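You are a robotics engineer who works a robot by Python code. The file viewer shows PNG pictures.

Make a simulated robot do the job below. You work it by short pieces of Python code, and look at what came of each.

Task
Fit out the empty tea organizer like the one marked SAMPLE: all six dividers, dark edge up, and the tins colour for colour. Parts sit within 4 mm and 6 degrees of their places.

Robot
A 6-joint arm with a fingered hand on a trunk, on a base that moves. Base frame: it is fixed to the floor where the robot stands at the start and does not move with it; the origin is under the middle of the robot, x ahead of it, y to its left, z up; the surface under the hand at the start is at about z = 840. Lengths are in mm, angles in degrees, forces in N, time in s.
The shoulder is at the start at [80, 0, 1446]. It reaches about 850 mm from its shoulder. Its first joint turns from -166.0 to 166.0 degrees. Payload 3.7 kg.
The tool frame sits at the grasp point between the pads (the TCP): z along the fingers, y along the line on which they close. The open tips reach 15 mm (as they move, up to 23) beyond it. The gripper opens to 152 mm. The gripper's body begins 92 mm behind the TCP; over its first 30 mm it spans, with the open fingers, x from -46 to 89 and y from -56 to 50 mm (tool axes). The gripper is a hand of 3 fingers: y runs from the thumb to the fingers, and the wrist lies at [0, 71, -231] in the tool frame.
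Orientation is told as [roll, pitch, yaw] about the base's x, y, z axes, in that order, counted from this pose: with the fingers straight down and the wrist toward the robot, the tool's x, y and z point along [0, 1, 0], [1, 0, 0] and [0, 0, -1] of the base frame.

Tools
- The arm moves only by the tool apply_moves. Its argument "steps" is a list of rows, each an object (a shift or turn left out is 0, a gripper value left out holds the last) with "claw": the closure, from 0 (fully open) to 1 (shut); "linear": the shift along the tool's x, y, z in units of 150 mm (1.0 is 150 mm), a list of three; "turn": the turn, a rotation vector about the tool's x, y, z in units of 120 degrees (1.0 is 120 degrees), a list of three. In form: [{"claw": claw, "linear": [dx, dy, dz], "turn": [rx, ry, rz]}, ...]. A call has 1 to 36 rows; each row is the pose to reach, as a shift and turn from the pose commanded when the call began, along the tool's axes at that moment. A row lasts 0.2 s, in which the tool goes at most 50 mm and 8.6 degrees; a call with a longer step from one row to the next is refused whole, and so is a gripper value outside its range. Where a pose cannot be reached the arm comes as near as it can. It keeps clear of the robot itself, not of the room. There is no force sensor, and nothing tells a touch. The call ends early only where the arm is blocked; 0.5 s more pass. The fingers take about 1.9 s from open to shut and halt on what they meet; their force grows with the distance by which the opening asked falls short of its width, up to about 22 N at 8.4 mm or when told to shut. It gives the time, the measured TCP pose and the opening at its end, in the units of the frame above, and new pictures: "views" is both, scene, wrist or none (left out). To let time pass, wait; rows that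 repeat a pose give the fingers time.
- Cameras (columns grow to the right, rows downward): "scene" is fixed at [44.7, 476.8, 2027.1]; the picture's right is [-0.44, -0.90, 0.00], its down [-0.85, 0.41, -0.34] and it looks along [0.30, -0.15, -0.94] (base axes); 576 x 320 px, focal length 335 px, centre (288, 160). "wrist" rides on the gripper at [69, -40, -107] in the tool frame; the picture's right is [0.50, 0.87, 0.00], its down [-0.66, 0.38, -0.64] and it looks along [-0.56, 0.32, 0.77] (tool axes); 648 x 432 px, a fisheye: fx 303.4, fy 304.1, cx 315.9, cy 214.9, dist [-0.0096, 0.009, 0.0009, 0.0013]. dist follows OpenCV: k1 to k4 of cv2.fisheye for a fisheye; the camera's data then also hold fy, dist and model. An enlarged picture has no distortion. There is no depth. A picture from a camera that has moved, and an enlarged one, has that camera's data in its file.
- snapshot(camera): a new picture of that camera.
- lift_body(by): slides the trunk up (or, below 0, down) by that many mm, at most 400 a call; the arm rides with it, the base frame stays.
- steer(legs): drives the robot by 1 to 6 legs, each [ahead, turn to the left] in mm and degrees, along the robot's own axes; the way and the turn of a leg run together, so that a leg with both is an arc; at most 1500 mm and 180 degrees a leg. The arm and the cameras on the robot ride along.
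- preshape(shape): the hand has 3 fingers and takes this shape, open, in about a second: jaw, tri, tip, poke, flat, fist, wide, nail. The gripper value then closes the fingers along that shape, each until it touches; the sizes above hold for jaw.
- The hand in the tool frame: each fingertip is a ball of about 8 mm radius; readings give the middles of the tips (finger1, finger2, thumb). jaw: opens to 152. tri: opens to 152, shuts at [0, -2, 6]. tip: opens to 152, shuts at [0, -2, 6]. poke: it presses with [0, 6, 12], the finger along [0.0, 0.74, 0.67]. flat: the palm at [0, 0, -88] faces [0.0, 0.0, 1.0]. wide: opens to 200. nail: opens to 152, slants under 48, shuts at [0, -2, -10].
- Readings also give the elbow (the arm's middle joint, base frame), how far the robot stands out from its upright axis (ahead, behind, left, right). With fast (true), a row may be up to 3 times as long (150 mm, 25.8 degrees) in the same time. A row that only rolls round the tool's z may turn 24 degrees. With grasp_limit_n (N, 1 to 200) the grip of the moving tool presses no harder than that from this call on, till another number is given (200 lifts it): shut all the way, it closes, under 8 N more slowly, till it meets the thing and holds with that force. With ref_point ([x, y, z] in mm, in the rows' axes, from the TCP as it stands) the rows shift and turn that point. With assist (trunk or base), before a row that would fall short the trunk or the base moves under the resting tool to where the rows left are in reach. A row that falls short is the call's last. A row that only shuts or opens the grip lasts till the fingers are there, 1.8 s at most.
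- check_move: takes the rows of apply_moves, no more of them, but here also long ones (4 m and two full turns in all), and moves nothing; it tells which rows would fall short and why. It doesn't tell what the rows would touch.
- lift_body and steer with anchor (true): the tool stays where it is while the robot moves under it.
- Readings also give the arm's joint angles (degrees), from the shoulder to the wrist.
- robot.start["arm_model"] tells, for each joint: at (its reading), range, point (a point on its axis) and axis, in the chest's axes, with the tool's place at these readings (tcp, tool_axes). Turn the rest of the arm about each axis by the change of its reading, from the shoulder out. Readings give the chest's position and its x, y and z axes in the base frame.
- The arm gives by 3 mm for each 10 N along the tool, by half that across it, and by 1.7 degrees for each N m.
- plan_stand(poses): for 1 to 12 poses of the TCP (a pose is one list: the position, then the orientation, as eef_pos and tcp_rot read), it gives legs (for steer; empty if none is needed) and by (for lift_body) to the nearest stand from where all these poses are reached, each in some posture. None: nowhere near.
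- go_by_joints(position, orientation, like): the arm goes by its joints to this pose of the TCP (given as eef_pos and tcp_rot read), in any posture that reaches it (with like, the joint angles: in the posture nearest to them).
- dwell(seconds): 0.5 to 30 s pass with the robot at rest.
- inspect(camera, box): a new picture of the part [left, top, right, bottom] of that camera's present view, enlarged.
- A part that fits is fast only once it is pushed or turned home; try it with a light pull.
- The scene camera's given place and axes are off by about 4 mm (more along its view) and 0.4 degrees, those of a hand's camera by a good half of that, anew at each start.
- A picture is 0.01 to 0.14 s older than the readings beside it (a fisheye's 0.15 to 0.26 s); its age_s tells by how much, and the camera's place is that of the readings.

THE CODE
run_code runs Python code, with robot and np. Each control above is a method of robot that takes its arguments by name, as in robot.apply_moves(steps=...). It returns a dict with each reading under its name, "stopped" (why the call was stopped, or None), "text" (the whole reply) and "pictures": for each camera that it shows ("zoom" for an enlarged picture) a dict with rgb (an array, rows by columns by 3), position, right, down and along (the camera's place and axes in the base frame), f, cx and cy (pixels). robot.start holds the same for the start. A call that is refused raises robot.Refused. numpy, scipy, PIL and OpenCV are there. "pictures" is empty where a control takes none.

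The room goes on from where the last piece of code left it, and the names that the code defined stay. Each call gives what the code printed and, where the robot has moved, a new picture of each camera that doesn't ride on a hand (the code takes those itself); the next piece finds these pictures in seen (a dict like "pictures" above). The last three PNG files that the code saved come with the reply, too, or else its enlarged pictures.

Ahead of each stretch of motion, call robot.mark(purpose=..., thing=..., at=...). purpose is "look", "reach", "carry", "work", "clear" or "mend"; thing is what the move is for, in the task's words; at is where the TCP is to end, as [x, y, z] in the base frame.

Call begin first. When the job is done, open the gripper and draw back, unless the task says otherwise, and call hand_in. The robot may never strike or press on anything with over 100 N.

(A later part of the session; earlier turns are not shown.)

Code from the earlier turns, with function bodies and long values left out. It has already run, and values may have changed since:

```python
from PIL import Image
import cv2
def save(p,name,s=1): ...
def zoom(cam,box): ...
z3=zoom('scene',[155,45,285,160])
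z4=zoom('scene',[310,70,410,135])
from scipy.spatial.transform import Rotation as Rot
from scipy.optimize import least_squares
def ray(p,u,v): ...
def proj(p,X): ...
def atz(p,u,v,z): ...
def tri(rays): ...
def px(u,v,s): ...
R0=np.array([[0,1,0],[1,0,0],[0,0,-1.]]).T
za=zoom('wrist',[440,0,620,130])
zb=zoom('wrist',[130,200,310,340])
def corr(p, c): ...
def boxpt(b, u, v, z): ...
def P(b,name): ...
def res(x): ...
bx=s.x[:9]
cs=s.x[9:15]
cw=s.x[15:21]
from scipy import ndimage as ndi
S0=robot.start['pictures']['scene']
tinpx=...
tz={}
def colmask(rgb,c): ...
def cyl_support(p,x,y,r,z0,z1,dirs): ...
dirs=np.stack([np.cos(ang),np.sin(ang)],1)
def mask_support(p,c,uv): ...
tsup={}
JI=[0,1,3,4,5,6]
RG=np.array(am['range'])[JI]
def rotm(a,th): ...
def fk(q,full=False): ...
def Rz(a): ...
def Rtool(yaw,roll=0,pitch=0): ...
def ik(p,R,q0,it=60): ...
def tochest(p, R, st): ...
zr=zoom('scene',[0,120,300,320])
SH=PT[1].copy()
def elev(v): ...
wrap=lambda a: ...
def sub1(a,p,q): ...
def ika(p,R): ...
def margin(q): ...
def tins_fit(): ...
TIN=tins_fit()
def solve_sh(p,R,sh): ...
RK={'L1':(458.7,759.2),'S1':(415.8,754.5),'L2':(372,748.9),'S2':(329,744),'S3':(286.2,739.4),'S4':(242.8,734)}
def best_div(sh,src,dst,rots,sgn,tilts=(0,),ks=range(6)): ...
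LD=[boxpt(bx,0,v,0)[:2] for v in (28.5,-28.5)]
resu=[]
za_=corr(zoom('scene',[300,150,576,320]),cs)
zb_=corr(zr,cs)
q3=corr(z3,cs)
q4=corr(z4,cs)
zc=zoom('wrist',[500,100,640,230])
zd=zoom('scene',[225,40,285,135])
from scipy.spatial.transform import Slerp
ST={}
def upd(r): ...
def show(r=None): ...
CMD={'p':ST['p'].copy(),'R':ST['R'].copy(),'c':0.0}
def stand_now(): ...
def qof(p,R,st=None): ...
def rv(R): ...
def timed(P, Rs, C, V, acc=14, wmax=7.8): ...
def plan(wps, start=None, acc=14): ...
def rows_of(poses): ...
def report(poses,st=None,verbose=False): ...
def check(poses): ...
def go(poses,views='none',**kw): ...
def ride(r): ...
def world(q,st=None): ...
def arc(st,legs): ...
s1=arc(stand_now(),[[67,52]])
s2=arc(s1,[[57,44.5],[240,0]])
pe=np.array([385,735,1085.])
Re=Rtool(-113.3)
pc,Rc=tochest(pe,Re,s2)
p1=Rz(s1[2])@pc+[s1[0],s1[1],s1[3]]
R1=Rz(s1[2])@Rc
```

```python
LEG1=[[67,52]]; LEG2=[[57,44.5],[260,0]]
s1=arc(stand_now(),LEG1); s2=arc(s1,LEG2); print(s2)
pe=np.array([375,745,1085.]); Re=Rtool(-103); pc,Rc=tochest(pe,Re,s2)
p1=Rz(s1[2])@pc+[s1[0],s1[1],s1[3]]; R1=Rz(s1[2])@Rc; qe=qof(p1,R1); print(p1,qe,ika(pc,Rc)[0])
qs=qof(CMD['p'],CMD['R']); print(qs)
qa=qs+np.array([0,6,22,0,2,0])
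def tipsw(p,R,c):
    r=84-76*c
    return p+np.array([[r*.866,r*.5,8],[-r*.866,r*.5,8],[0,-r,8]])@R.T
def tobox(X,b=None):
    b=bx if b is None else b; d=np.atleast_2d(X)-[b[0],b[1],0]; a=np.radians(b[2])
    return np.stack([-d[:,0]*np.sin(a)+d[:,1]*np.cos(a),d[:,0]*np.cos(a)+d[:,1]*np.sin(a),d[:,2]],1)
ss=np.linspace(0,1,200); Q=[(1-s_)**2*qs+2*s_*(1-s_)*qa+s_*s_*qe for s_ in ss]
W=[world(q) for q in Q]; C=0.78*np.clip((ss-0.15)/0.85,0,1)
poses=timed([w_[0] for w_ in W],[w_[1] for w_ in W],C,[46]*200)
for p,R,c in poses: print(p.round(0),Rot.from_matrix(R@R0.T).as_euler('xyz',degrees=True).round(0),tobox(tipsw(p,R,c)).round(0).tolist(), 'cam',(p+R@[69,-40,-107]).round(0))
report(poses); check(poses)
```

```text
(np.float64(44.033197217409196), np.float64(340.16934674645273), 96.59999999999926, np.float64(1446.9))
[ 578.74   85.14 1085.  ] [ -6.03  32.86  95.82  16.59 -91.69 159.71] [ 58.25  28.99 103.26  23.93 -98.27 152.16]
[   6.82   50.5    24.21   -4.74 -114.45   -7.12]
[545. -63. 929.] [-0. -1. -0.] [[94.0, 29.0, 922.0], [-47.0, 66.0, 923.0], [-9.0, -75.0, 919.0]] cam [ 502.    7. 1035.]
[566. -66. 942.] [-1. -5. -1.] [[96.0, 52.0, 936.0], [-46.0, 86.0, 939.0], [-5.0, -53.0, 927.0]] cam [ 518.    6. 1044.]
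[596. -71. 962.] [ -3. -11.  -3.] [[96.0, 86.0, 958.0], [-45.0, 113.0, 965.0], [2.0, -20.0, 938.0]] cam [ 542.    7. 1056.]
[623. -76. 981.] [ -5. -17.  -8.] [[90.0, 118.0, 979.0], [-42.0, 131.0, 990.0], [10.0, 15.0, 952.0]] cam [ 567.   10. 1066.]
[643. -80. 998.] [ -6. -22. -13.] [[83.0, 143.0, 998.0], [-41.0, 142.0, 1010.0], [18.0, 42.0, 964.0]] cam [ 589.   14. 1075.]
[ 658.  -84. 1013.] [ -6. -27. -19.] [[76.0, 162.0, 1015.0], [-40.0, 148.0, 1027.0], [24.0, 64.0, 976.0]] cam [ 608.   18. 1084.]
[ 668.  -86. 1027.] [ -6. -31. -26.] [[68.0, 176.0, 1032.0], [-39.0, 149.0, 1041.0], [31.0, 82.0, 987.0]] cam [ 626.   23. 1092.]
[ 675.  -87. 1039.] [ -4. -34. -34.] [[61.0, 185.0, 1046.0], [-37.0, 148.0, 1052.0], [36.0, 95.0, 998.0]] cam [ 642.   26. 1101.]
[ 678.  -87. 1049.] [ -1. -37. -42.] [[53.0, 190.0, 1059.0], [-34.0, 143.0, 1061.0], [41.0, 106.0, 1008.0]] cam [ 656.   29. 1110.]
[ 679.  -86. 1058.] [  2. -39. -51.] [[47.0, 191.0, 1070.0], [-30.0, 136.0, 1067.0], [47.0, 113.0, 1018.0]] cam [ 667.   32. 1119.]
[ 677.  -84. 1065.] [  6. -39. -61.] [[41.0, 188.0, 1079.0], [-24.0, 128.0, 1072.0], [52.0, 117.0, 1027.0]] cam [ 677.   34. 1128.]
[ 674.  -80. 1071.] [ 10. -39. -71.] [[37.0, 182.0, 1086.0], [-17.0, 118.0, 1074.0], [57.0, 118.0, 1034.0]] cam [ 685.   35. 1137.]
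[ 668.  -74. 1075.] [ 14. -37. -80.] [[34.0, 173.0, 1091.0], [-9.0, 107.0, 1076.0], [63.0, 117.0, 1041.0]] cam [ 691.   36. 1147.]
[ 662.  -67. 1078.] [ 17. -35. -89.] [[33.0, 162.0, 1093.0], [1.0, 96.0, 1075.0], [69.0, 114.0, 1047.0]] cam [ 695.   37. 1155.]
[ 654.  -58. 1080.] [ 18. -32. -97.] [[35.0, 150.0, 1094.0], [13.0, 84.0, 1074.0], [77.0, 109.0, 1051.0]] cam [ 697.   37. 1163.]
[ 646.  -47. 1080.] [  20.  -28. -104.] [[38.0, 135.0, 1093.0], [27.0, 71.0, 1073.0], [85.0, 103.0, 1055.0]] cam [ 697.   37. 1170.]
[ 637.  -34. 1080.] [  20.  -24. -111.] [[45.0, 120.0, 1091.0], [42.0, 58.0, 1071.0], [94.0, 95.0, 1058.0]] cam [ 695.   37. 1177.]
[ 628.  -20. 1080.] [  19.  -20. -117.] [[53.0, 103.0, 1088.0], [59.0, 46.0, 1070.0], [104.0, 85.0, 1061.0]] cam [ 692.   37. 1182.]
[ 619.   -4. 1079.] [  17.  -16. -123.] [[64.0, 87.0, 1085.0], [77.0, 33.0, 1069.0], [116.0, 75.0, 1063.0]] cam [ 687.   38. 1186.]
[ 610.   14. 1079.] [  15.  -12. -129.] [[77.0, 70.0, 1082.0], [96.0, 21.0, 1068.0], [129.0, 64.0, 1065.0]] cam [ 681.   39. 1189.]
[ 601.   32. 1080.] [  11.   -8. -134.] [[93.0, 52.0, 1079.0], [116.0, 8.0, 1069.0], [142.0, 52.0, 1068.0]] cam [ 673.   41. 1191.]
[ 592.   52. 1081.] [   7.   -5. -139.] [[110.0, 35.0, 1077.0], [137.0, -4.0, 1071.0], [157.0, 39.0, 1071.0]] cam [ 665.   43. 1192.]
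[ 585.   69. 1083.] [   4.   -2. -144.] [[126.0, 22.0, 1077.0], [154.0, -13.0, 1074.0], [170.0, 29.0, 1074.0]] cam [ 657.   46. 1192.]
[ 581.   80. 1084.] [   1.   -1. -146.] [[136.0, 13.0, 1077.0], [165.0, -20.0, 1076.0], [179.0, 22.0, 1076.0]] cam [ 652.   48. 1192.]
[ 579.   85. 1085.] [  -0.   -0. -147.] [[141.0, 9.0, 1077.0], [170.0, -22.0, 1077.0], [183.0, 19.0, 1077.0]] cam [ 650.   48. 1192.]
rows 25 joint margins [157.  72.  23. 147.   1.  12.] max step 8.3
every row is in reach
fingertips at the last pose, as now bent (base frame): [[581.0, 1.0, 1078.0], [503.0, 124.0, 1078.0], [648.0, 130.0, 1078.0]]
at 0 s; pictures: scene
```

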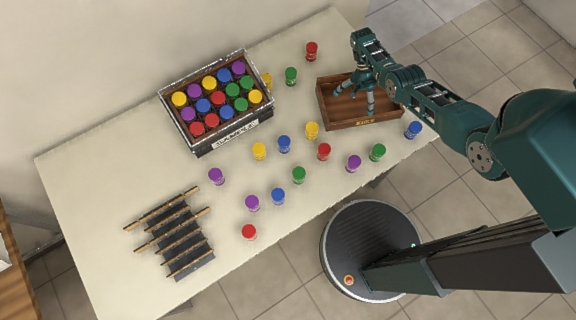

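```python
def tilted(p,yaw,t,st=None):
    st=st or stand_now(); sh=np.array(st[:2])+80*np.array([np.cos(np.radians(st[2])),np.sin(np.radians(st[2]))])
    a=p[:2]-sh; a=a/np.linalg.norm(a); return rotm([a[1],-a[0],0],np.radians(t))@Rtool(yaw)
ss=np.linspace(0,1,200); ye=Rot.from_matrix(R1@R0.T).as_euler('xyz',degrees=True)[2]
pa=CMD['p']+[0,0,150]
Pp=[(1-s_)**2*CMD['p']+2*s_*(1-s_)*pa+s_*s_*p1 for s_ in ss]; Yw=ye*np.clip((ss-0.05)/0.95,0,1)**1.25
need=[]
for p,y in zip(Pp,Yw):
    for t in np.arange(0,45,.5):
        q=qof(p,tilted(p,y,t))
        if q is not None and q[4]>-112: break
    need.append(t)
print(np.array(need)[::10])
Tl=np.interp(ss,[0,.12,.25,.4,.55,.75,1],[0,11,17,18,14,6,0]); Tl=ndi.gaussian_filter1d(np.r_[-Tl[::-1],Tl,-Tl[::-1]],6)[200:400]; Tl[0]=Tl[-1]=0
poses=timed(Pp,[tilted(p,y,t) for p,y,t in zip(Pp,Yw,Tl)],0.78*np.clip((ss-0.15)/0.85,0,1),[46]*200)
for p,R,c in poses[:8]: print(p.round(0),Rot.from_matrix(R@R0.T).as_euler('xyz',degrees=True).round(0),tobox(tipsw(p,R,c)).round(0).tolist())
report(poses,verbose=True); check(poses)
```

```text
[31.  34.5 37.5 40.5 42.5 44.  44.5 44.5 44.  42.  39.  34.5 28.5 20.5 10.   0.   0.   0.   0.   0. ]
[535. -62. 929.] [-0. -2.  0.] [[92.0, 20.0, 922.0], [-48.0, 56.0, 922.0], [-10.0, -84.0, 918.0]]
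[535. -61. 941.] [-1. -5. -0.] [[93.0, 21.0, 936.0], [-48.0, 56.0, 938.0], [-8.0, -83.0, 925.0]]
[536. -60. 955.] [ -0. -10.  -5.] [[92.0, 27.0, 954.0], [-51.0, 52.0, 955.0], [-1.0, -83.0, 933.0]]
[537. -57. 971.] [  1. -13. -11.] [[90.0, 35.0, 974.0], [-53.0, 43.0, 972.0], [12.0, -81.0, 944.0]]
[538. -54. 985.] [  3. -16. -19.] [[85.0, 41.0, 992.0], [-51.0, 33.0, 984.0], [25.0, -76.0, 957.0]]
[539. -50. 998.] [  6. -16. -27.] [[80.0, 46.0, 1007.0], [-47.0, 23.0, 994.0], [39.0, -70.0, 970.0]]
[ 540.  -45. 1009.] [  8. -16. -34.] [[76.0, 50.0, 1020.0], [-40.0, 14.0, 1002.0], [52.0, -64.0, 983.0]]
[ 542.  -40. 1019.] [ 11. -14. -42.] [[72.0, 53.0, 1030.0], [-32.0, 5.0, 1010.0], [65.0, -58.0, 995.0]]
[535. -62. 929.] [-0. -2.  0.] 0.0 [   7.   45.   37.   -5. -120.   -8.]
[535. -61. 941.] [-1. -5. -0.] 0.0 [   7.   39.   52.   -5. -126.   -8.]
[536. -60. 955.] [ -0. -10.  -5.] 0.0 [   7.   35.   64.   -2. -129.   -3.]
[537. -57. 971.] [  1. -13. -11.] 0.02 [   8.   32.   73.    3. -132.    5.]
[538. -54. 985.] [  3. -16. -19.] 0.07 [   9.   31.   79.    9. -133.   14.]
[539. -50. 998.] [  6. -16. -27.] 0.12 [   9.   30.   82.   16. -133.   23.]
[ 540.  -45. 1009.] [  8. -16. -34.] 0.17 [  10.   30.   85.   22. -133.   33.]
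[ 542.  -40. 1019.] [ 11. -14. -42.] 0.22 [  10.   30.   87.   28. -132.   43.]
[ 544.  -34. 1028.] [ 12. -12. -49.] 0.26 [  11.   30.   88.   33. -131.   53.]
[ 545.  -27. 1036.] [ 13. -10. -56.] 0.31 [  11.   31.   89.   38. -128.   62.]
[ 547.  -21. 1044.] [ 13.  -7. -64.] 0.35 [  11.   31.   90.   41. -126.   71.]
[ 550.  -13. 1050.] [ 12.  -5. -71.] 0.39 [  10.   31.   91.   44. -123.   80.]
[ 552.   -6. 1056.] [ 11.  -3. -78.] 0.43 [  10.   31.   91.   45. -120.   88.]
[ 554.    2. 1061.] [ 10.  -1. -85.] 0.47 [   9.   32.   92.   46. -117.   96.]
[ 557.   10. 1066.] [  8.   0. -92.] 0.51 [   8.   32.   92.   45. -113.  104.]
[ 559.   19. 1070.] [  6.   1. -99.] 0.54 [   7.   32.   93.   44. -110.  112.]
[ 562.   28. 1074.] [   5.    2. -107.] 0.58 [   5.   32.   94.   42. -106.  119.]
[ 565.   38. 1077.] [   4.    2. -114.] 0.62 [   4.   32.   95.   39. -103.  126.]
[ 568.   48. 1079.] [   3.    2. -121.] 0.65 [   2.   32.   96.   35. -100.  134.]
[ 571.   58. 1081.] [   2.    2. -129.] 0.69 [ -0.  32.  97.  30. -97. 141.]
[ 574.   69. 1083.] [   1.    1. -136.] 0.73 [ -2.  32.  97.  25. -95. 148.]
[ 576.   77. 1084.] [   0.    1. -142.] 0.75 [ -4.  32.  96.  21. -93. 154.]
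[ 578.   83. 1085.] [   0.    0. -146.] 0.77 [ -5.  33.  96.  18. -92. 158.]
[ 579.   85. 1085.] [   0.    0. -147.] 0.78 [ -6.  33.  96.  17. -92. 160.]
rows 24 joint margins [153.  79.  35. 118. -18.  12.] max step 15.2
would fall short: row 1, 2, 3, 4, 5, 6, 7, 8, 9, 10, 11, 12, 13, 14, 15, 16, 17, 18, 19, 20, 21, 22, 23, 24 (row 1: joint 5 at its end (1 is at the shoulder); short by 5.0 mm and 2.0 degrees; another posture of the arm reaches the last pose; with assist the robot looks for a place from which the rows are in reach)
fingertips at the last pose, as now bent (base frame): [[581.0, 1.0, 1078.0], [503.0, 124.0, 1078.0], [648.0, 130.0, 1078.0]]
at 0 s; pictures: scene
```

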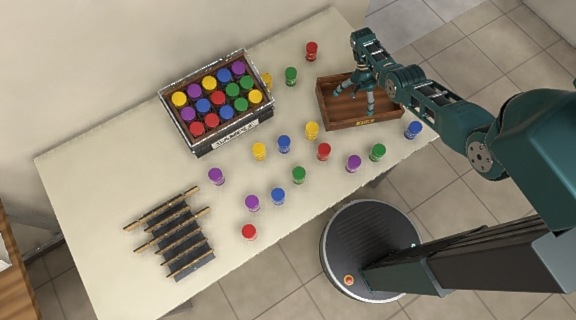

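```python
qa=qs+np.array([0,14,-3,0,1.5,0]); qb=qe+np.array([6,4,-12,0,-8,-75])
ss=np.linspace(0,1,300); Q=[(1-s_)**3*qs+3*s_*(1-s_)**2*qa+3*s_*s_*(1-s_)*qb+s_**3*qe for s_ in ss]
W=[world(q) for q in Q]
V=np.interp(ss,[0,.1,.25,1],[9,14,46,46])
poses=timed([w_[0] for w_ in W],[w_[1] for w_ in W],ss*0,V)
poses=[(p,R,min(0.78,0.1*(i+1))) for i,(p,R,c) in enumerate(poses)]
for p,R,c in poses[:12]: print(p.round(0),Rot.from_matrix(R@R0.T).as_euler('xyz',degrees=True).round(0),tobox(tipsw(p,R,c)).round(0).tolist())
report(poses,verbose=True); check(poses)
```

```text
[542. -63. 929.] [-0. -1. -0.] [[86.0, 24.0, 921.0], [-42.0, 57.0, 922.0], [-7.0, -71.0, 920.0]]
[549. -63. 935.] [-0. -2. -0.] [[79.0, 30.0, 928.0], [-36.0, 60.0, 929.0], [-4.0, -55.0, 925.0]]
[559. -65. 942.] [-1. -3. -1.] [[73.0, 38.0, 935.0], [-30.0, 63.0, 936.0], [-0.0, -39.0, 931.0]]
[569. -66. 949.] [-1. -4. -2.] [[67.0, 47.0, 943.0], [-23.0, 68.0, 945.0], [4.0, -21.0, 937.0]]
[581. -67. 958.] [-2. -7. -3.] [[61.0, 59.0, 951.0], [-17.0, 74.0, 954.0], [8.0, -1.0, 945.0]]
[597. -69. 968.] [ -3. -10.  -6.] [[55.0, 74.0, 961.0], [-10.0, 84.0, 965.0], [13.0, 23.0, 954.0]]
[615. -71. 979.] [ -5. -13.  -9.] [[50.0, 92.0, 973.0], [-3.0, 96.0, 977.0], [19.0, 49.0, 964.0]]
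[634. -74. 992.] [ -5. -18. -15.] [[45.0, 111.0, 986.0], [3.0, 109.0, 990.0], [24.0, 75.0, 977.0]]
[ 649.  -75. 1004.] [ -6. -23. -21.] [[46.0, 128.0, 999.0], [4.0, 122.0, 1003.0], [29.0, 91.0, 987.0]]
[ 660.  -76. 1014.] [ -5. -27. -28.] [[46.0, 141.0, 1011.0], [5.0, 130.0, 1014.0], [33.0, 103.0, 996.0]]
[ 667.  -75. 1024.] [ -3. -30. -35.] [[46.0, 150.0, 1023.0], [6.0, 134.0, 1025.0], [37.0, 112.0, 1005.0]]
[ 672.  -74. 1033.] [ -0. -33. -43.] [[46.0, 156.0, 1033.0], [8.0, 135.0, 1033.0], [42.0, 118.0, 1013.0]]
[542. -63. 929.] [-0. -1. -0.] 0.1 [   7.   51.   24.   -5. -114.   -7.]
[549. -63. 935.] [-0. -2. -0.] 0.2 [   7.   52.   24.   -5. -114.   -7.]
[559. -65. 942.] [-1. -3. -1.] 0.3 [   7.   53.   24.   -4. -114.   -6.]
[569. -66. 949.] [-1. -4. -2.] 0.4 [   7.   53.   25.   -4. -114.   -5.]
[581. -67. 958.] [-2. -7. -3.] 0.5 [   6.   54.   26.   -4. -113.   -3.]
[597. -69. 968.] [ -3. -10.  -6.] 0.6 [   6.   54.   28.   -3. -113.    0.]
[615. -71. 979.] [ -5. -13.  -9.] 0.7 [   6.   54.   31.   -2. -112.    5.]
[634. -74. 992.] [ -5. -18. -15.] 0.78 [   5.   54.   35.   -1. -111.   12.]
[ 649.  -75. 1004.] [ -6. -23. -21.] 0.78 [   5.   53.   39.    1. -110.   19.]
[ 660.  -76. 1014.] [ -5. -27. -28.] 0.78 [   4.   52.   43.    2. -109.   27.]
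[ 667.  -75. 1024.] [ -3. -30. -35.] 0.78 [   4.   51.   47.    4. -107.   34.]
[ 672.  -74. 1033.] [ -0. -33. -43.] 0.78 [   3.   50.   51.    5. -106.   42.]
[ 673.  -72. 1041.] [  3. -34. -52.] 0.78 [   3.   48.   55.    6. -105.   50.]
[ 672.  -68. 1048.] [  7. -35. -61.] 0.78 [   2.   47.   59.    7. -104.   57.]
[ 669.  -63. 1054.] [ 10. -34. -70.] 0.78 [   1.   45.   63.    9. -103.   65.]
[ 664.  -57. 1059.] [ 13. -33. -79.] 0.78 [   1.   44.   67.   10. -102.   73.]
[ 658.  -50. 1063.] [ 16. -31. -87.] 0.78 [   0.   43.   70.   11. -101.   81.]
[ 650.  -41. 1066.] [ 18. -28. -95.] 0.78 [  -1.   41.   74.   12. -100.   90.]
[ 641.  -30. 1069.] [  19.  -24. -102.] 0.78 [ -1.  40.  77.  13. -99.  98.]
[ 632.  -19. 1071.] [  19.  -21. -109.] 0.78 [ -2.  39.  81.  14. -98. 106.]
[ 623.   -5. 1072.] [  18.  -17. -115.] 0.78 [ -2.  37.  84.  14. -97. 114.]
[ 614.    9. 1074.] [  16.  -13. -121.] 0.78 [ -3.  36.  86.  15. -96. 122.]
[ 605.   25. 1075.] [  14.   -9. -127.] 0.78 [ -4.  35.  89.  16. -95. 131.]
[ 596.   41. 1077.] [  10.   -6. -133.] 0.78 [ -4.  34.  91.  16. -94. 139.]
[ 589.   58. 1080.] [   7.   -3. -139.] 0.78 [ -5.  34.  93.  16. -93. 147.]
[ 583.   72. 1082.] [   3.   -1. -143.] 0.78 [ -6.  33.  95.  17. -92. 154.]
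[ 580.   81. 1084.] [   1.   -0. -146.] 0.78 [ -6.  33.  96.  17. -92. 158.]
[ 579.   85. 1085.] [  -0.   -0. -147.] 0.78 [ -6.  33.  96.  17. -92. 160.]
rows 28 joint margins [157.  70.  22. 147.   1.  12.] max step 8.3
every row is in reach
fingertips at the last pose, as now bent (base frame): [[581.0, 1.0, 1078.0], [503.0, 124.0, 1078.0], [648.0, 130.0, 1078.0]]
at 0 s; pictures: scene
```

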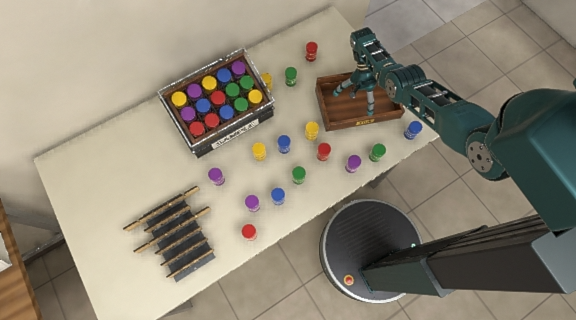

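```python
PIC={}
def wpics(tag,boxes=([162,54,486,378],)):
    d=dict(p=ST['p'].copy(),R=ST['R'].copy(),tips=np.array(ST['r']['fingertips']),full=robot.snapshot(camera='wrist')['pictures']['wrist'],z=[zoom('wrist',b) for b in boxes]); PIC[tag]=d; return d
d=wpics('start',([130,0,330,200],[400,0,600,200],[130,170,330,370],[400,100,630,330]))
d['z']+=[za,zb,zc]
robot.mark(purpose='reach',thing='first long divider',at=[372,749,884])
r=go(poses)
d=wpics('high',([100,0,400,300],))
save(d['full'],'a.png',2)
zs=zoom('scene',[270,20,400,135]); save(zs,'b.png',2.4)
```

```text
err [-1.5 -0.5 -1.9] [ 0.22  0.02 -0.1 ]
t 6.0 pos [577.2, 84.7, 1083.1] rot [-0.2, 0.1, -147.6] w 33.2 stopped None
 q [-6.1, 32.6, 0.0, 96.1, 16.7, -91.6, 159.9] base [4.2, 2.4, 0.1] chest [0.8, -0.1, 1446.9]
 tips [[21.8, 13.4, 6.0], [-21.9, 13.5, 5.9], [0.4, -24.4, 6.3]]
at 6 s; pictures: scene, a.png, b.png
```

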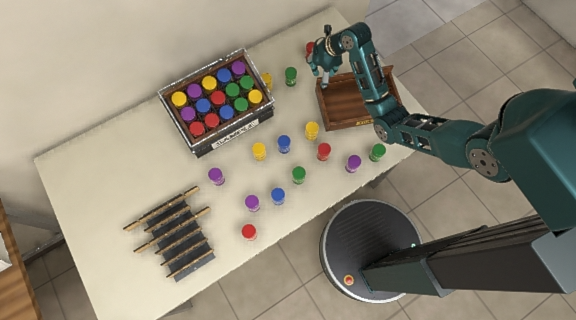

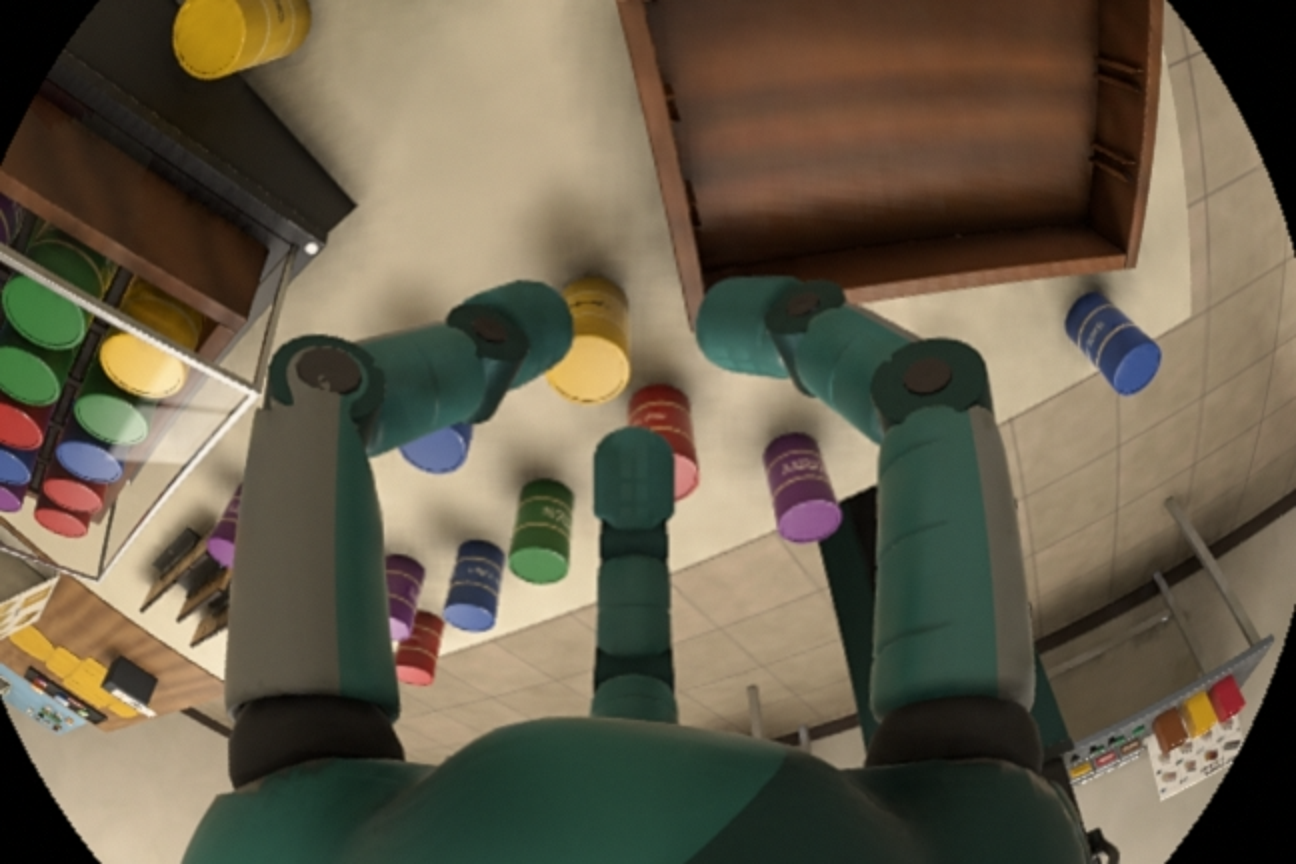

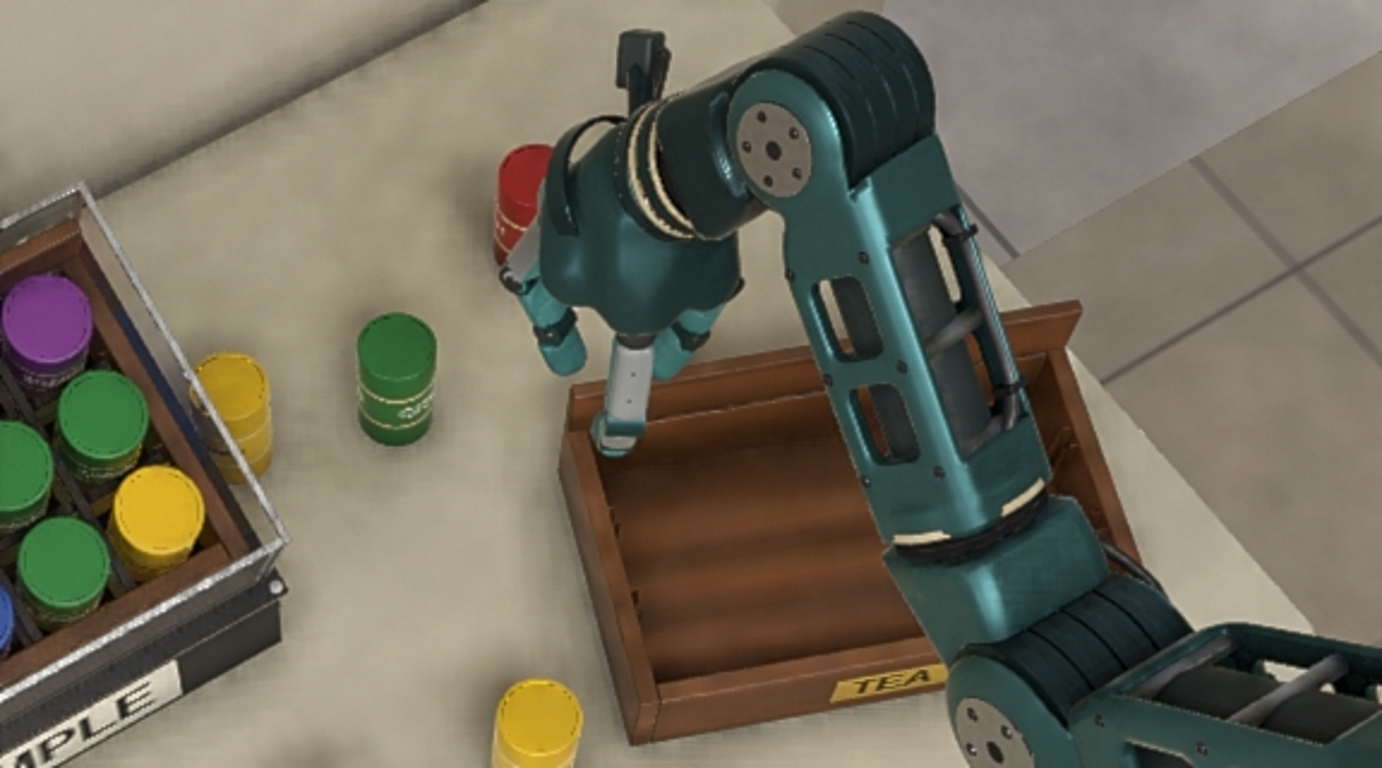

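```python
hA=zoom('wrist',[490,0,610,140]); hB=zoom('wrist',[290,0,410,170]); hC=zoom('wrist',[20,0,200,200])
hD=zoom('wrist',[190,130,430,350]); hE=zoom('wrist',[510,125,600,205])
PIC['high']['z']+=[hA,hB,hC,hD,hE]
save(hA,'a.png',2); save(hB,'b.png',2); save(hC,'c.png',2)
zs2=zoom('scene',[335,45,431,135])
```

```text
at 6 s; pictures: a.png, b.png, c.png
```

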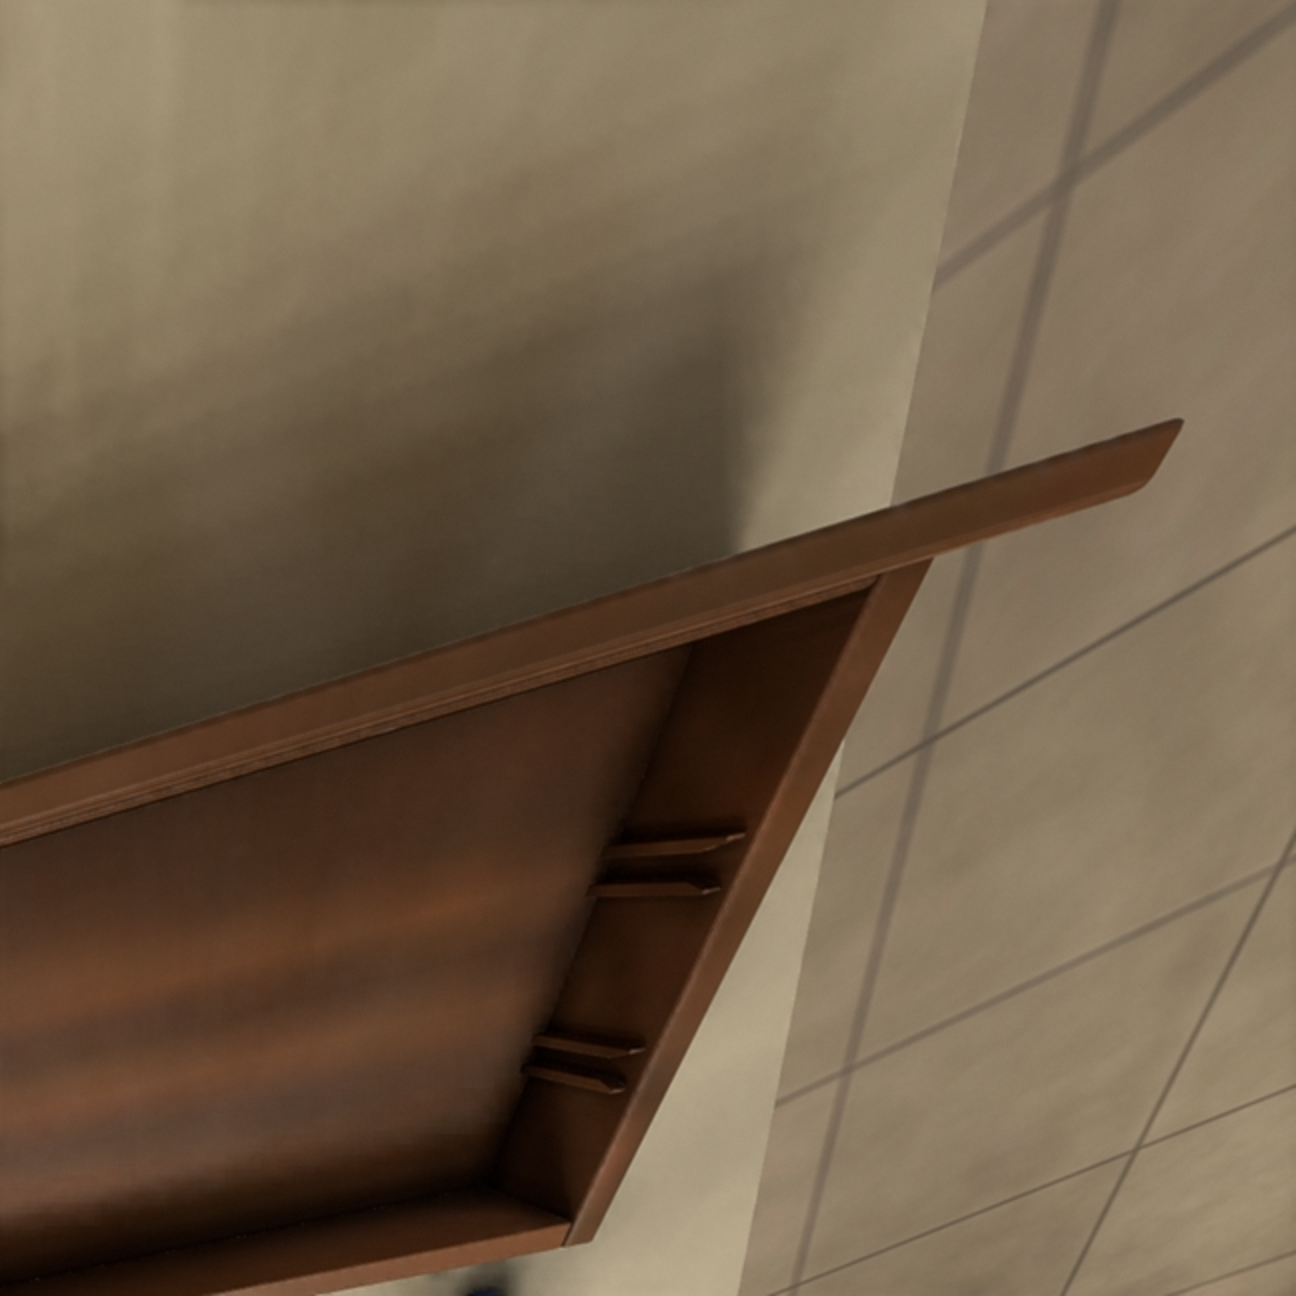

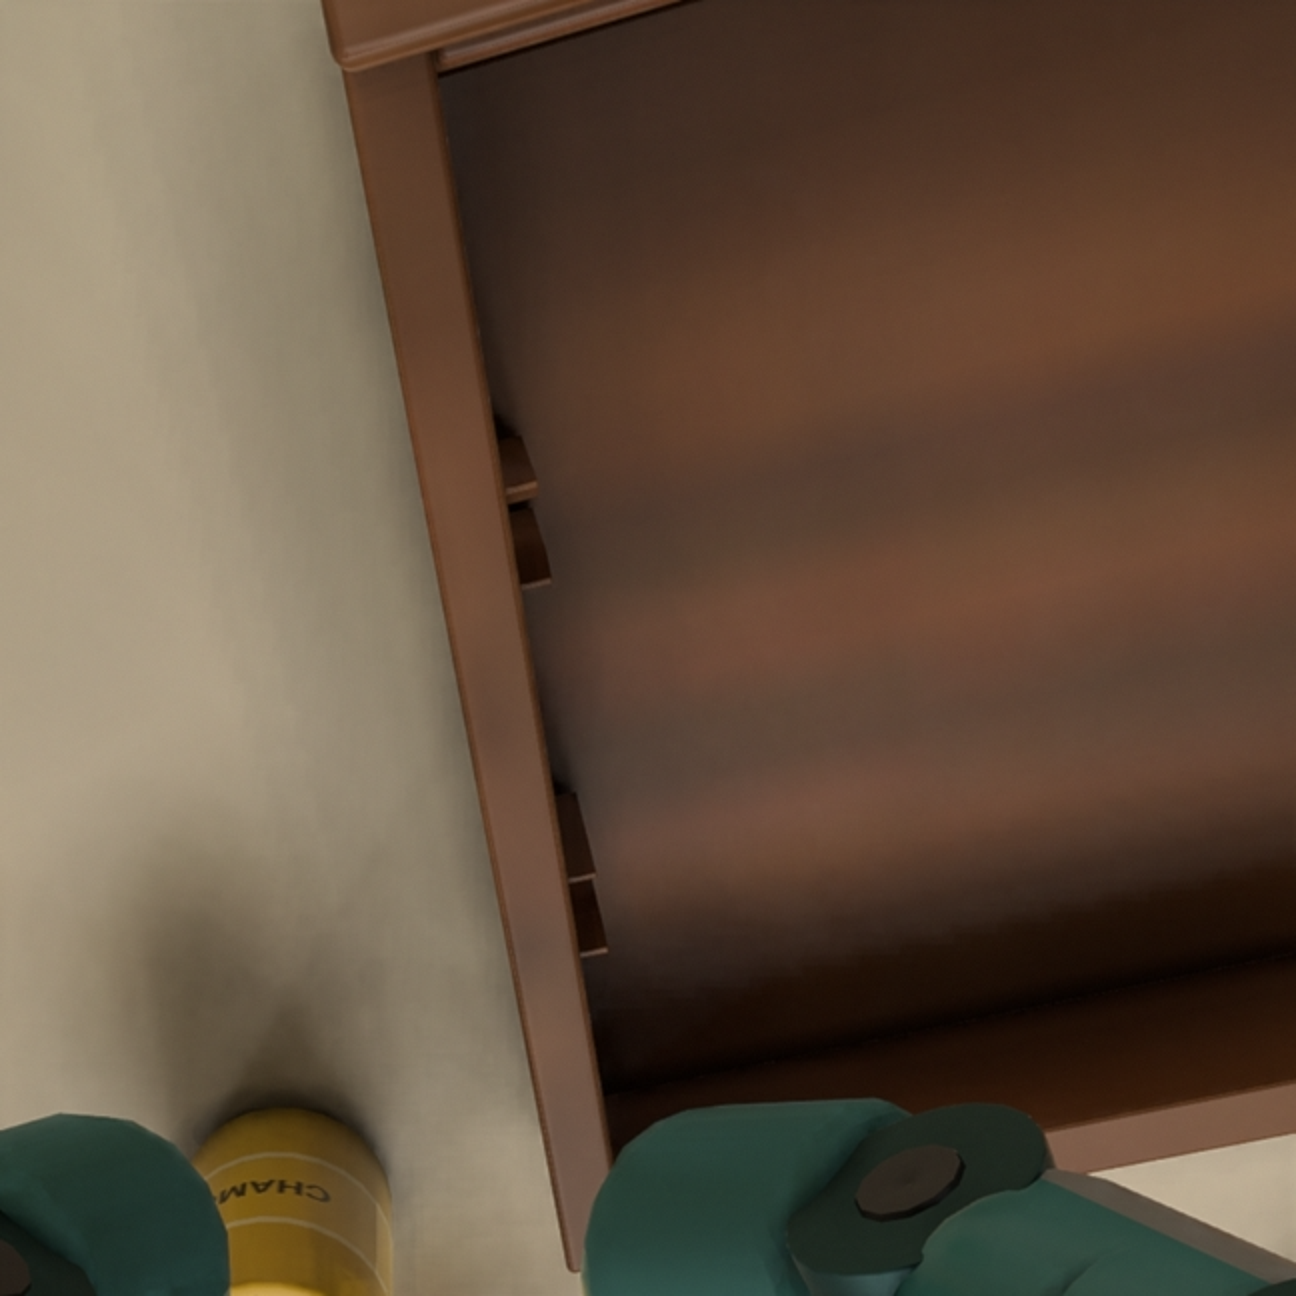

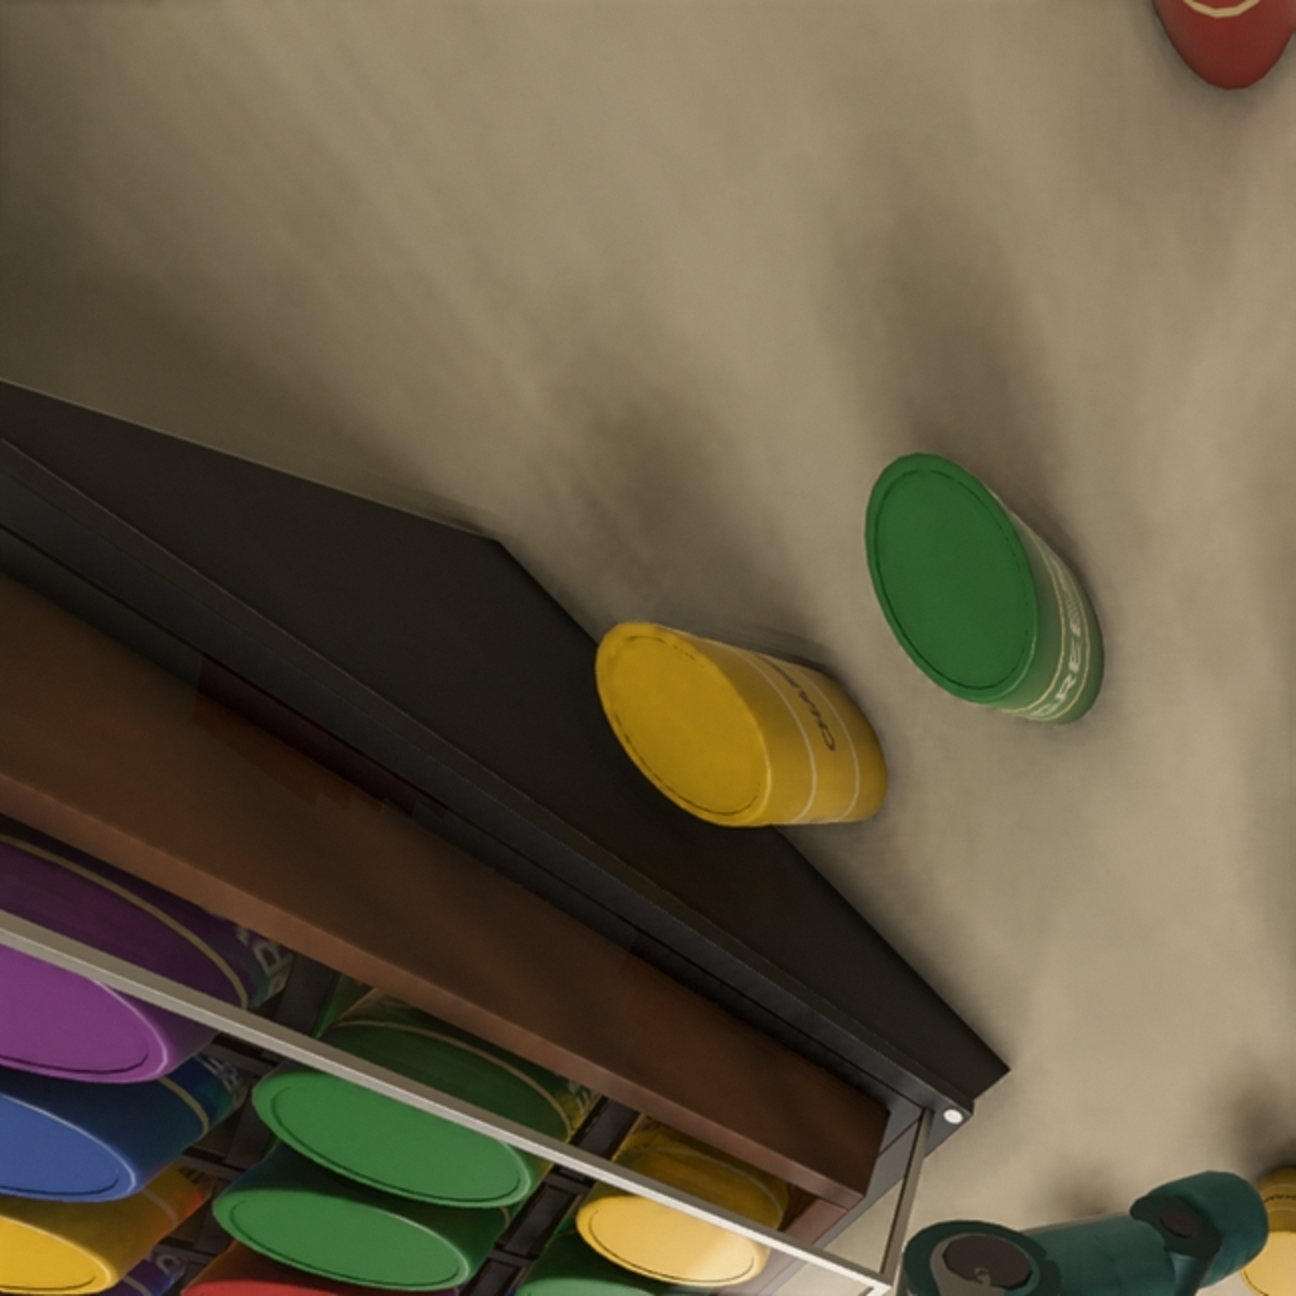

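```python
def P2(b,name):
    if name[0]=='r':   # rib tip: r, side, pair, rib, i/w
        L=b[3]; su={'L':1,'R':-1}[name[1]]; sp={'B':1,'F':-1}[name[2]]; sr={'B':1,'F':-1}[name[3]]
        return boxpt(b,su*(L/2-(b[9] if name[4]=='i' else 0)),sp*b[10]/2+sr*b[11]/2,b[12])
    return P(b,name)
obsB=[('start',za,2,'BLit',598,1260),('start',za,2,'BLif',418,1182),('start',za,2,'FLif',35,250),
('start',zb,2,'BRif',1065,686),('start',zb,2,'BRit',1035,958),
('start',za,2,'rLFFi',326,565),('start',za,2,'rLFFw',365,518),('start',za,2,'rLFBi',362,682),('start',za,2,'rLFBw',402,638),('start',za,2,'rLBFw',492,960),('start',za,2,'rLBBi',485,1056),('start',za,2,'rLBBw',517,1030),
('start',zb,2,'rRFBi',369,603),('start',zb,2,'rRFBw',358,618),('start',zb,2,'rRBFi',688,755),('start',zb,2,'rRBFw',674,768),('start',zb,2,'rRBBi',772,795),('start',zb,2,'rRBBw',756,806),
('high',hB,2,'rLBBi',538,484),('high',hB,2,'rLBFi',551,580),('high',hB,2,'rLFBi',596,876),('high',hB,2,'rLFFi',607,950),('high',hB,2,'FLot',567,1272),('high',hB,2,'BLit',440,73),
('high',hA,2,'rRBBi',728,838),('high',hA,2,'rRBBw',745,835),('high',hA,2,'rRBFi',703,893),('high',hA,2,'rRBFw',720,890),('high',hA,2,'rRFBi',630,1051),('high',hA,2,'rRFBw',645,1049),('high',hA,2,'FRot',593,1242),('high',hA,2,'FRit',573,1221),('high',hA,2,'FRif',495,1185),
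('s',z4,2.4,'BLit',215,172),('s',z4,2.4,'FLit',335,622),('s',z4,2.4,'FLot',306,658),('s',z4,2.4,'FRit',1180,470),('s',z4,2.4,'FRot',1223,491),
('s',z4,2.4,'FLob',289,728),('s',z4,2.4,'FRob',1172,570),('s',z4,2.4,'BLob',161,243)]
FREE={'screw':[('high',hC,2,953,1116),('s',zd,2.4,836,548)],'foot':[('high',hC,2,1010,1070),('s',zd,2.4,842,613)],'topFR':[('high',hC,2,893,1293),('s',zd,2.4,853,492)]}
def drawn(p,pts,name,s=2,extra=None):
    im=cv2.resize(p['rgb'].astype(np.uint8),None,fx=s,fy=s,interpolation=cv2.INTER_CUBIC)
    for a in pts:
        uv=(proj(p,a)+0.5)*s-0.5
        if len(uv)==1: cv2.circle(im,tuple(int(round(x)) for x in uv[0]),3,(0,255,255),1)
        else: cv2.polylines(im,[np.round(uv*16).astype(np.int32)],False,(0,255,255),1,cv2.LINE_AA,4)
    Image.fromarray(im).save(name)
# outlines of tins in the hand camera's pictures
cwq=lambda p:corr(p,cw)
tw=[]
for p,n in [(hC,'Y1'),(hC,'G1'),(hE,'B3'),(hD,'G3'),(hD,'P1'),(hD,'B2')]:
    uv=proj(cwq(p),[TIN[n][0],TIN[n][1],880])[0]; sup=mask_support(p,n[0],uv)
    e=cyl_support(cwq(p),TIN[n][0],TIN[n][1],23,841,914,dirs)-sup; print(n,uv,e[::4].round(1)); tw.append((p,n,sup))
drawn(cwq(hD),[np.array([[TIN[n][0]+23*np.cos(a),TIN[n][1]+23*np.sin(a),z] for a in np.linspace(0,6.3,40)]) for n in ('Y2','R2','B1','G3','P1','B2','P3','R3') for z in (841,914)],'a.png')
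```

```text
Y1 [380.09 367.45] [  1.   -0.1 -21.  -57.  -49.2 -38.1  -2.8  -0.7   0.5   2.    0.8   1.9]
G1 [500.28 306.64] [34.  35.5 27.5 10.9 -0.1  0.5  1.4  1.8  1.9  2.7  1.4 16.7]
B3 [278.99 372.63] [144.  153.9 143.9 120.6  85.8  96.   93.4  72.5  52.4  45.2  37.8 102.8]
G3 [239.57 373.5 ] [-96.6 -83.7 -36.3  25.7  91.6 129.1 136.5 139.7 125.4  82.9  16.4 -49.3]
P1 [552.94 319.93] [  3.9   2.   -0.9   0.6  15.9  34.5  69.6 114.1 114.9  95.5  62.7  19.9]
B2 [153.35 445.05] [22.4  5.6  4.   0.3  4.2 17.1 23.1 35.2 54.5 62.  62.8 53.5]
at 6 s; pictures: a.png
```

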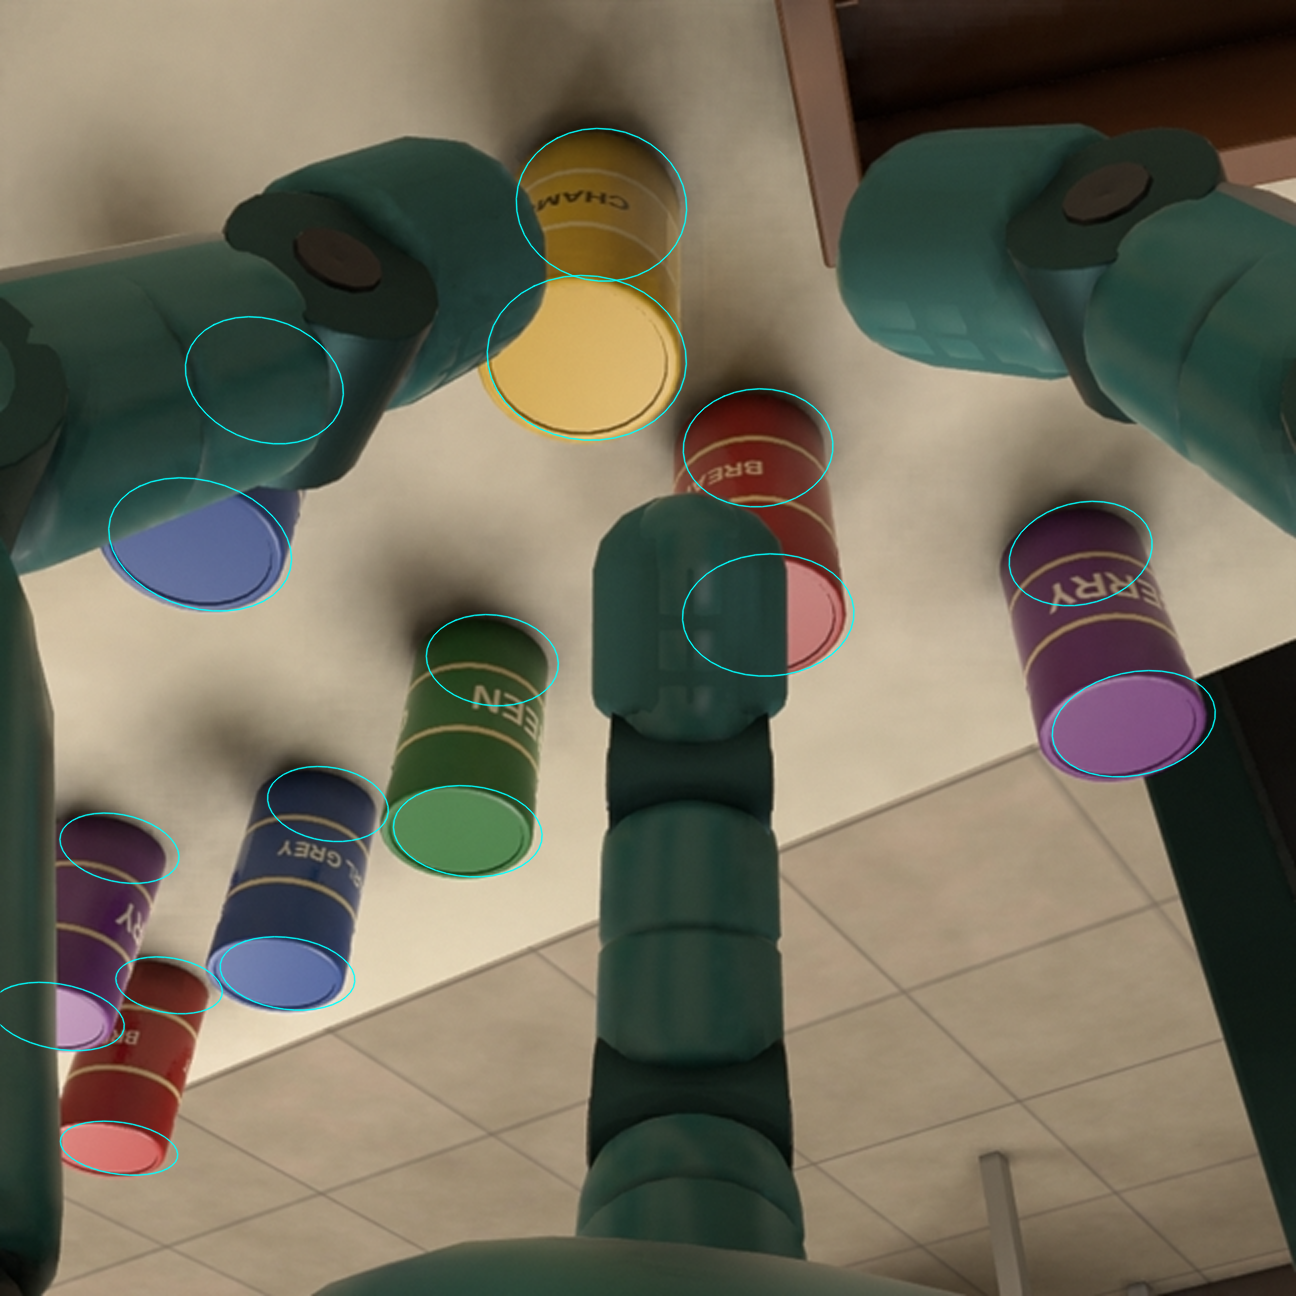

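```python
lids=[('high',hD,2,'Y2',580,356),('high',hD,2,'G3',460,832),('high',hD,2,'B2',280,972),('high',hD,2,'P1',1122,728),('high',hD,2,'R3',115,1151)]
TN=['Y2','G3','B2','P1','R3','G1']
def tinsel(n):
    q=corr(tz[n],cs); top=proj(q,[*TIN[n][:2],914])[0]; bot=proj(q,[*TIN[n][:2],841])[0]; up=(top-bot)/np.linalg.norm(top-bot); return dirs@up>-0.05
SEL={n:tinsel(n) for n in TIN}
def unpack(x):
    d={}; i=0
    for k,n in [('b',13),('cs',6),('cw',6),('start',6),('high',6),('tin',2),('tins',2*len(TN)),('free',3*len(FREE))]: d[k]=x[i:i+n]; i+=n
    return d
def camq(d,tag,p): return corr(p,d['cs']) if tag=='s' else corr(p,d['cw']+d[tag])
def res2(x,verbose=False):
    d=unpack(x); r=[]
    for tag,p,s_,n,u,v in obsB:
        e=proj(camq(d,tag,p),P2(d['b'],n))[0]-px(u,v,s_); r+=list(e/(1.0 if tag=='s' else 1.2))
        if verbose: print(tag,n,e.round(1),end='; ')
    for i,(k,os_) in enumerate(FREE.items()):
        for tag,p,s_,u,v in os_:
            e=proj(camq(d,tag,p),d['free'][3*i:3*i+3])[0]-px(u,v,s_); r+=list(e/1.2)
            if verbose: print(tag,k,e.round(1),end='; ')
    rt,zt=d['tin']; T={n:d['tins'][2*i:2*i+2] for i,n in enumerate(TN)}
    for tag,p,s_,n,u,v in lids:
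        e=proj(camq(d,tag,p),[*T[n],zt])[0]-px(u,v,s_); r+=list(e/1.2)
        if verbose: print(tag,n,e.round(1),end='; ')
    for n in TN: r+=list((cyl_support(corr(tz[n],d['cs']),*T[n],rt,d['b'][6],zt,dirs)-tsup[n])[SEL[n]]/2.5)
    p,n,sup=tw[1]; e=(cyl_support(camq(d,'high',p),*T[n],rt,d['b'][6],zt,dirs)-sup)[16:41]; r+=list(e/3)
    r+=list(d['cs']/np.array([.4,.4,.4,4,4,6]))+list(d['cw']/np.array([.25,.25,.25,2,2,3]))
    for t_ in ('start','high'): r+=list(d[t_]/np.array([.08,.08,.08,.4,.4,.4]))
    r.append((d['b'][6]-840)/4)
    return np.array(r)
x0=np.r_[bx,4,57,14,888,cs,cw,np.zeros(12),23,914,np.concatenate([TIN[n][:2] for n in TN]),[630,250,900,634,252,841,610,250,990]]
s=least_squares(res2,x0,loss='soft_l1',x_scale='jac'); D=unpack(s.x); sd=unpack(np.sqrt(np.diag(np.linalg.inv(s.jac.T@s.jac))))
res2(s.x,True); print()
for k in D: print(k,D[k],'\n   +-',sd[k])
```

```text
start BLit [-0.7 -4.3]; start BLif [ 0.3 -1. ]; start FLif [-0.6 -0. ]; start BRif [0.6 0.7]; start BRit [-3.9  0.3]; start rLFFi [-0.2 -0.3]; start rLFFw [0.6 0.9]; start rLFBi [ 0.7 -0.7]; start rLFBw [0.  1.8]; start rLBFw [2.  0.3]; start rLBBi [-0.  -0.1]; start rLBBw [0.  1.2]; start rRFBi [ 0.3 -0.4]; start rRFBw [-2.4  0.4]; start rRBFi [ 1.1 -0.6]; start rRBFw [-0.8 -0.2]; start rRBBi [ 0.7 -0.9]; start rRBBw [-0.4  0.2]; high rLBBi [-0.7  0.1]; high rLBFi [0.2 0.8]; high rLFBi [ 0.2 -0.5]; high rLFFi [ 0.4 -0. ]; high FLot [3.3 0.6]; high BLit [-0.7 -0.2]; high rRBBi [-0.3 -0.1]; high rRBBw [-0.3 -0.9]; high rRBFi [-0.  -0.5]; high rRBFw [-0.4 -1.1]; high rRFBi [0.3 0.4]; high rRFBw [-0.  -0.2]; high FRot [-0.3  0.1]; high FRit [0.6 0.1]; high FRif [-4.7  0.4]; s BLit [0.  2.4]; s FLit [-0.5 -0.9]; s FLot [ 0.6 -0.1]; s FRit [-0.2 -0.7]; s FRot [0.5 0.8]; s FLob [0.2 0.8]; s FRob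 [-0.2  0. ]; s BLob [ 0.4 -0.5]; high screw [0.3 0.1]; s screw [-0.4 -0.3]; high foot [0.3 0.1]; s foot [-0.3 -0.2]; high topFR [-0. -0.]; s topFR [0.1 0. ]; high Y2 [0.1 0.4]; high G3 [ 0.3 -0.3]; high B2 [0.1 0.3]; high P1 [0.6 0.1]; high R3 [-1.7 -1.7]; 
b [533.86 -71.64 -14.72 281.76 167.28  11.37 841.26 846.45 895.05   4.49  57.8   13.01 891.3 ] 
   +- [0.58 0.62 0.23 1.22 0.77 0.34 2.67 2.46 2.39 0.15 0.31 0.2  2.39]
cs [ 0.67 -0.05 -0.21 -0.04  0.08 -3.23] 
   +- [0.15 0.13 0.23 3.18 3.41 4.87]
cw [ 0.31 -0.13 -0.02  0.08 -1.13 -0.12] 
   +- [0.11 0.18 0.19 0.72 1.51 1.75]
start [ 0.01 -0.07  0.15 -0.    0.03 -0.06] 
   +- [0.07 0.11 0.17 0.4  0.39 0.39]
high [ 0.01  0.05 -0.17  0.01 -0.07  0.06] 
   +- [0.08 0.09 0.17 0.4  0.4  0.39]
tin [ 23.48 909.76] 
   +- [0.26 2.5 ]
tins [494.23 158.43 357.08 281.84 319.2  381.76 309.59  83.74 248.12 522.57 745.67 123.35] 
   +- [0.93 0.84 1.51 1.4  1.88 1.76 1.28 1.25 2.46 2.37 1.   0.97]
free [ 634.7   254.5   904.93  634.89  254.08  839.12  603.35  255.79 1004.65] 
   +- [1.39 1.55 3.11 1.5  1.56 3.49 1.27 1.46 2.61]
at 6 s; pictures: none, as the robot has not moved
```

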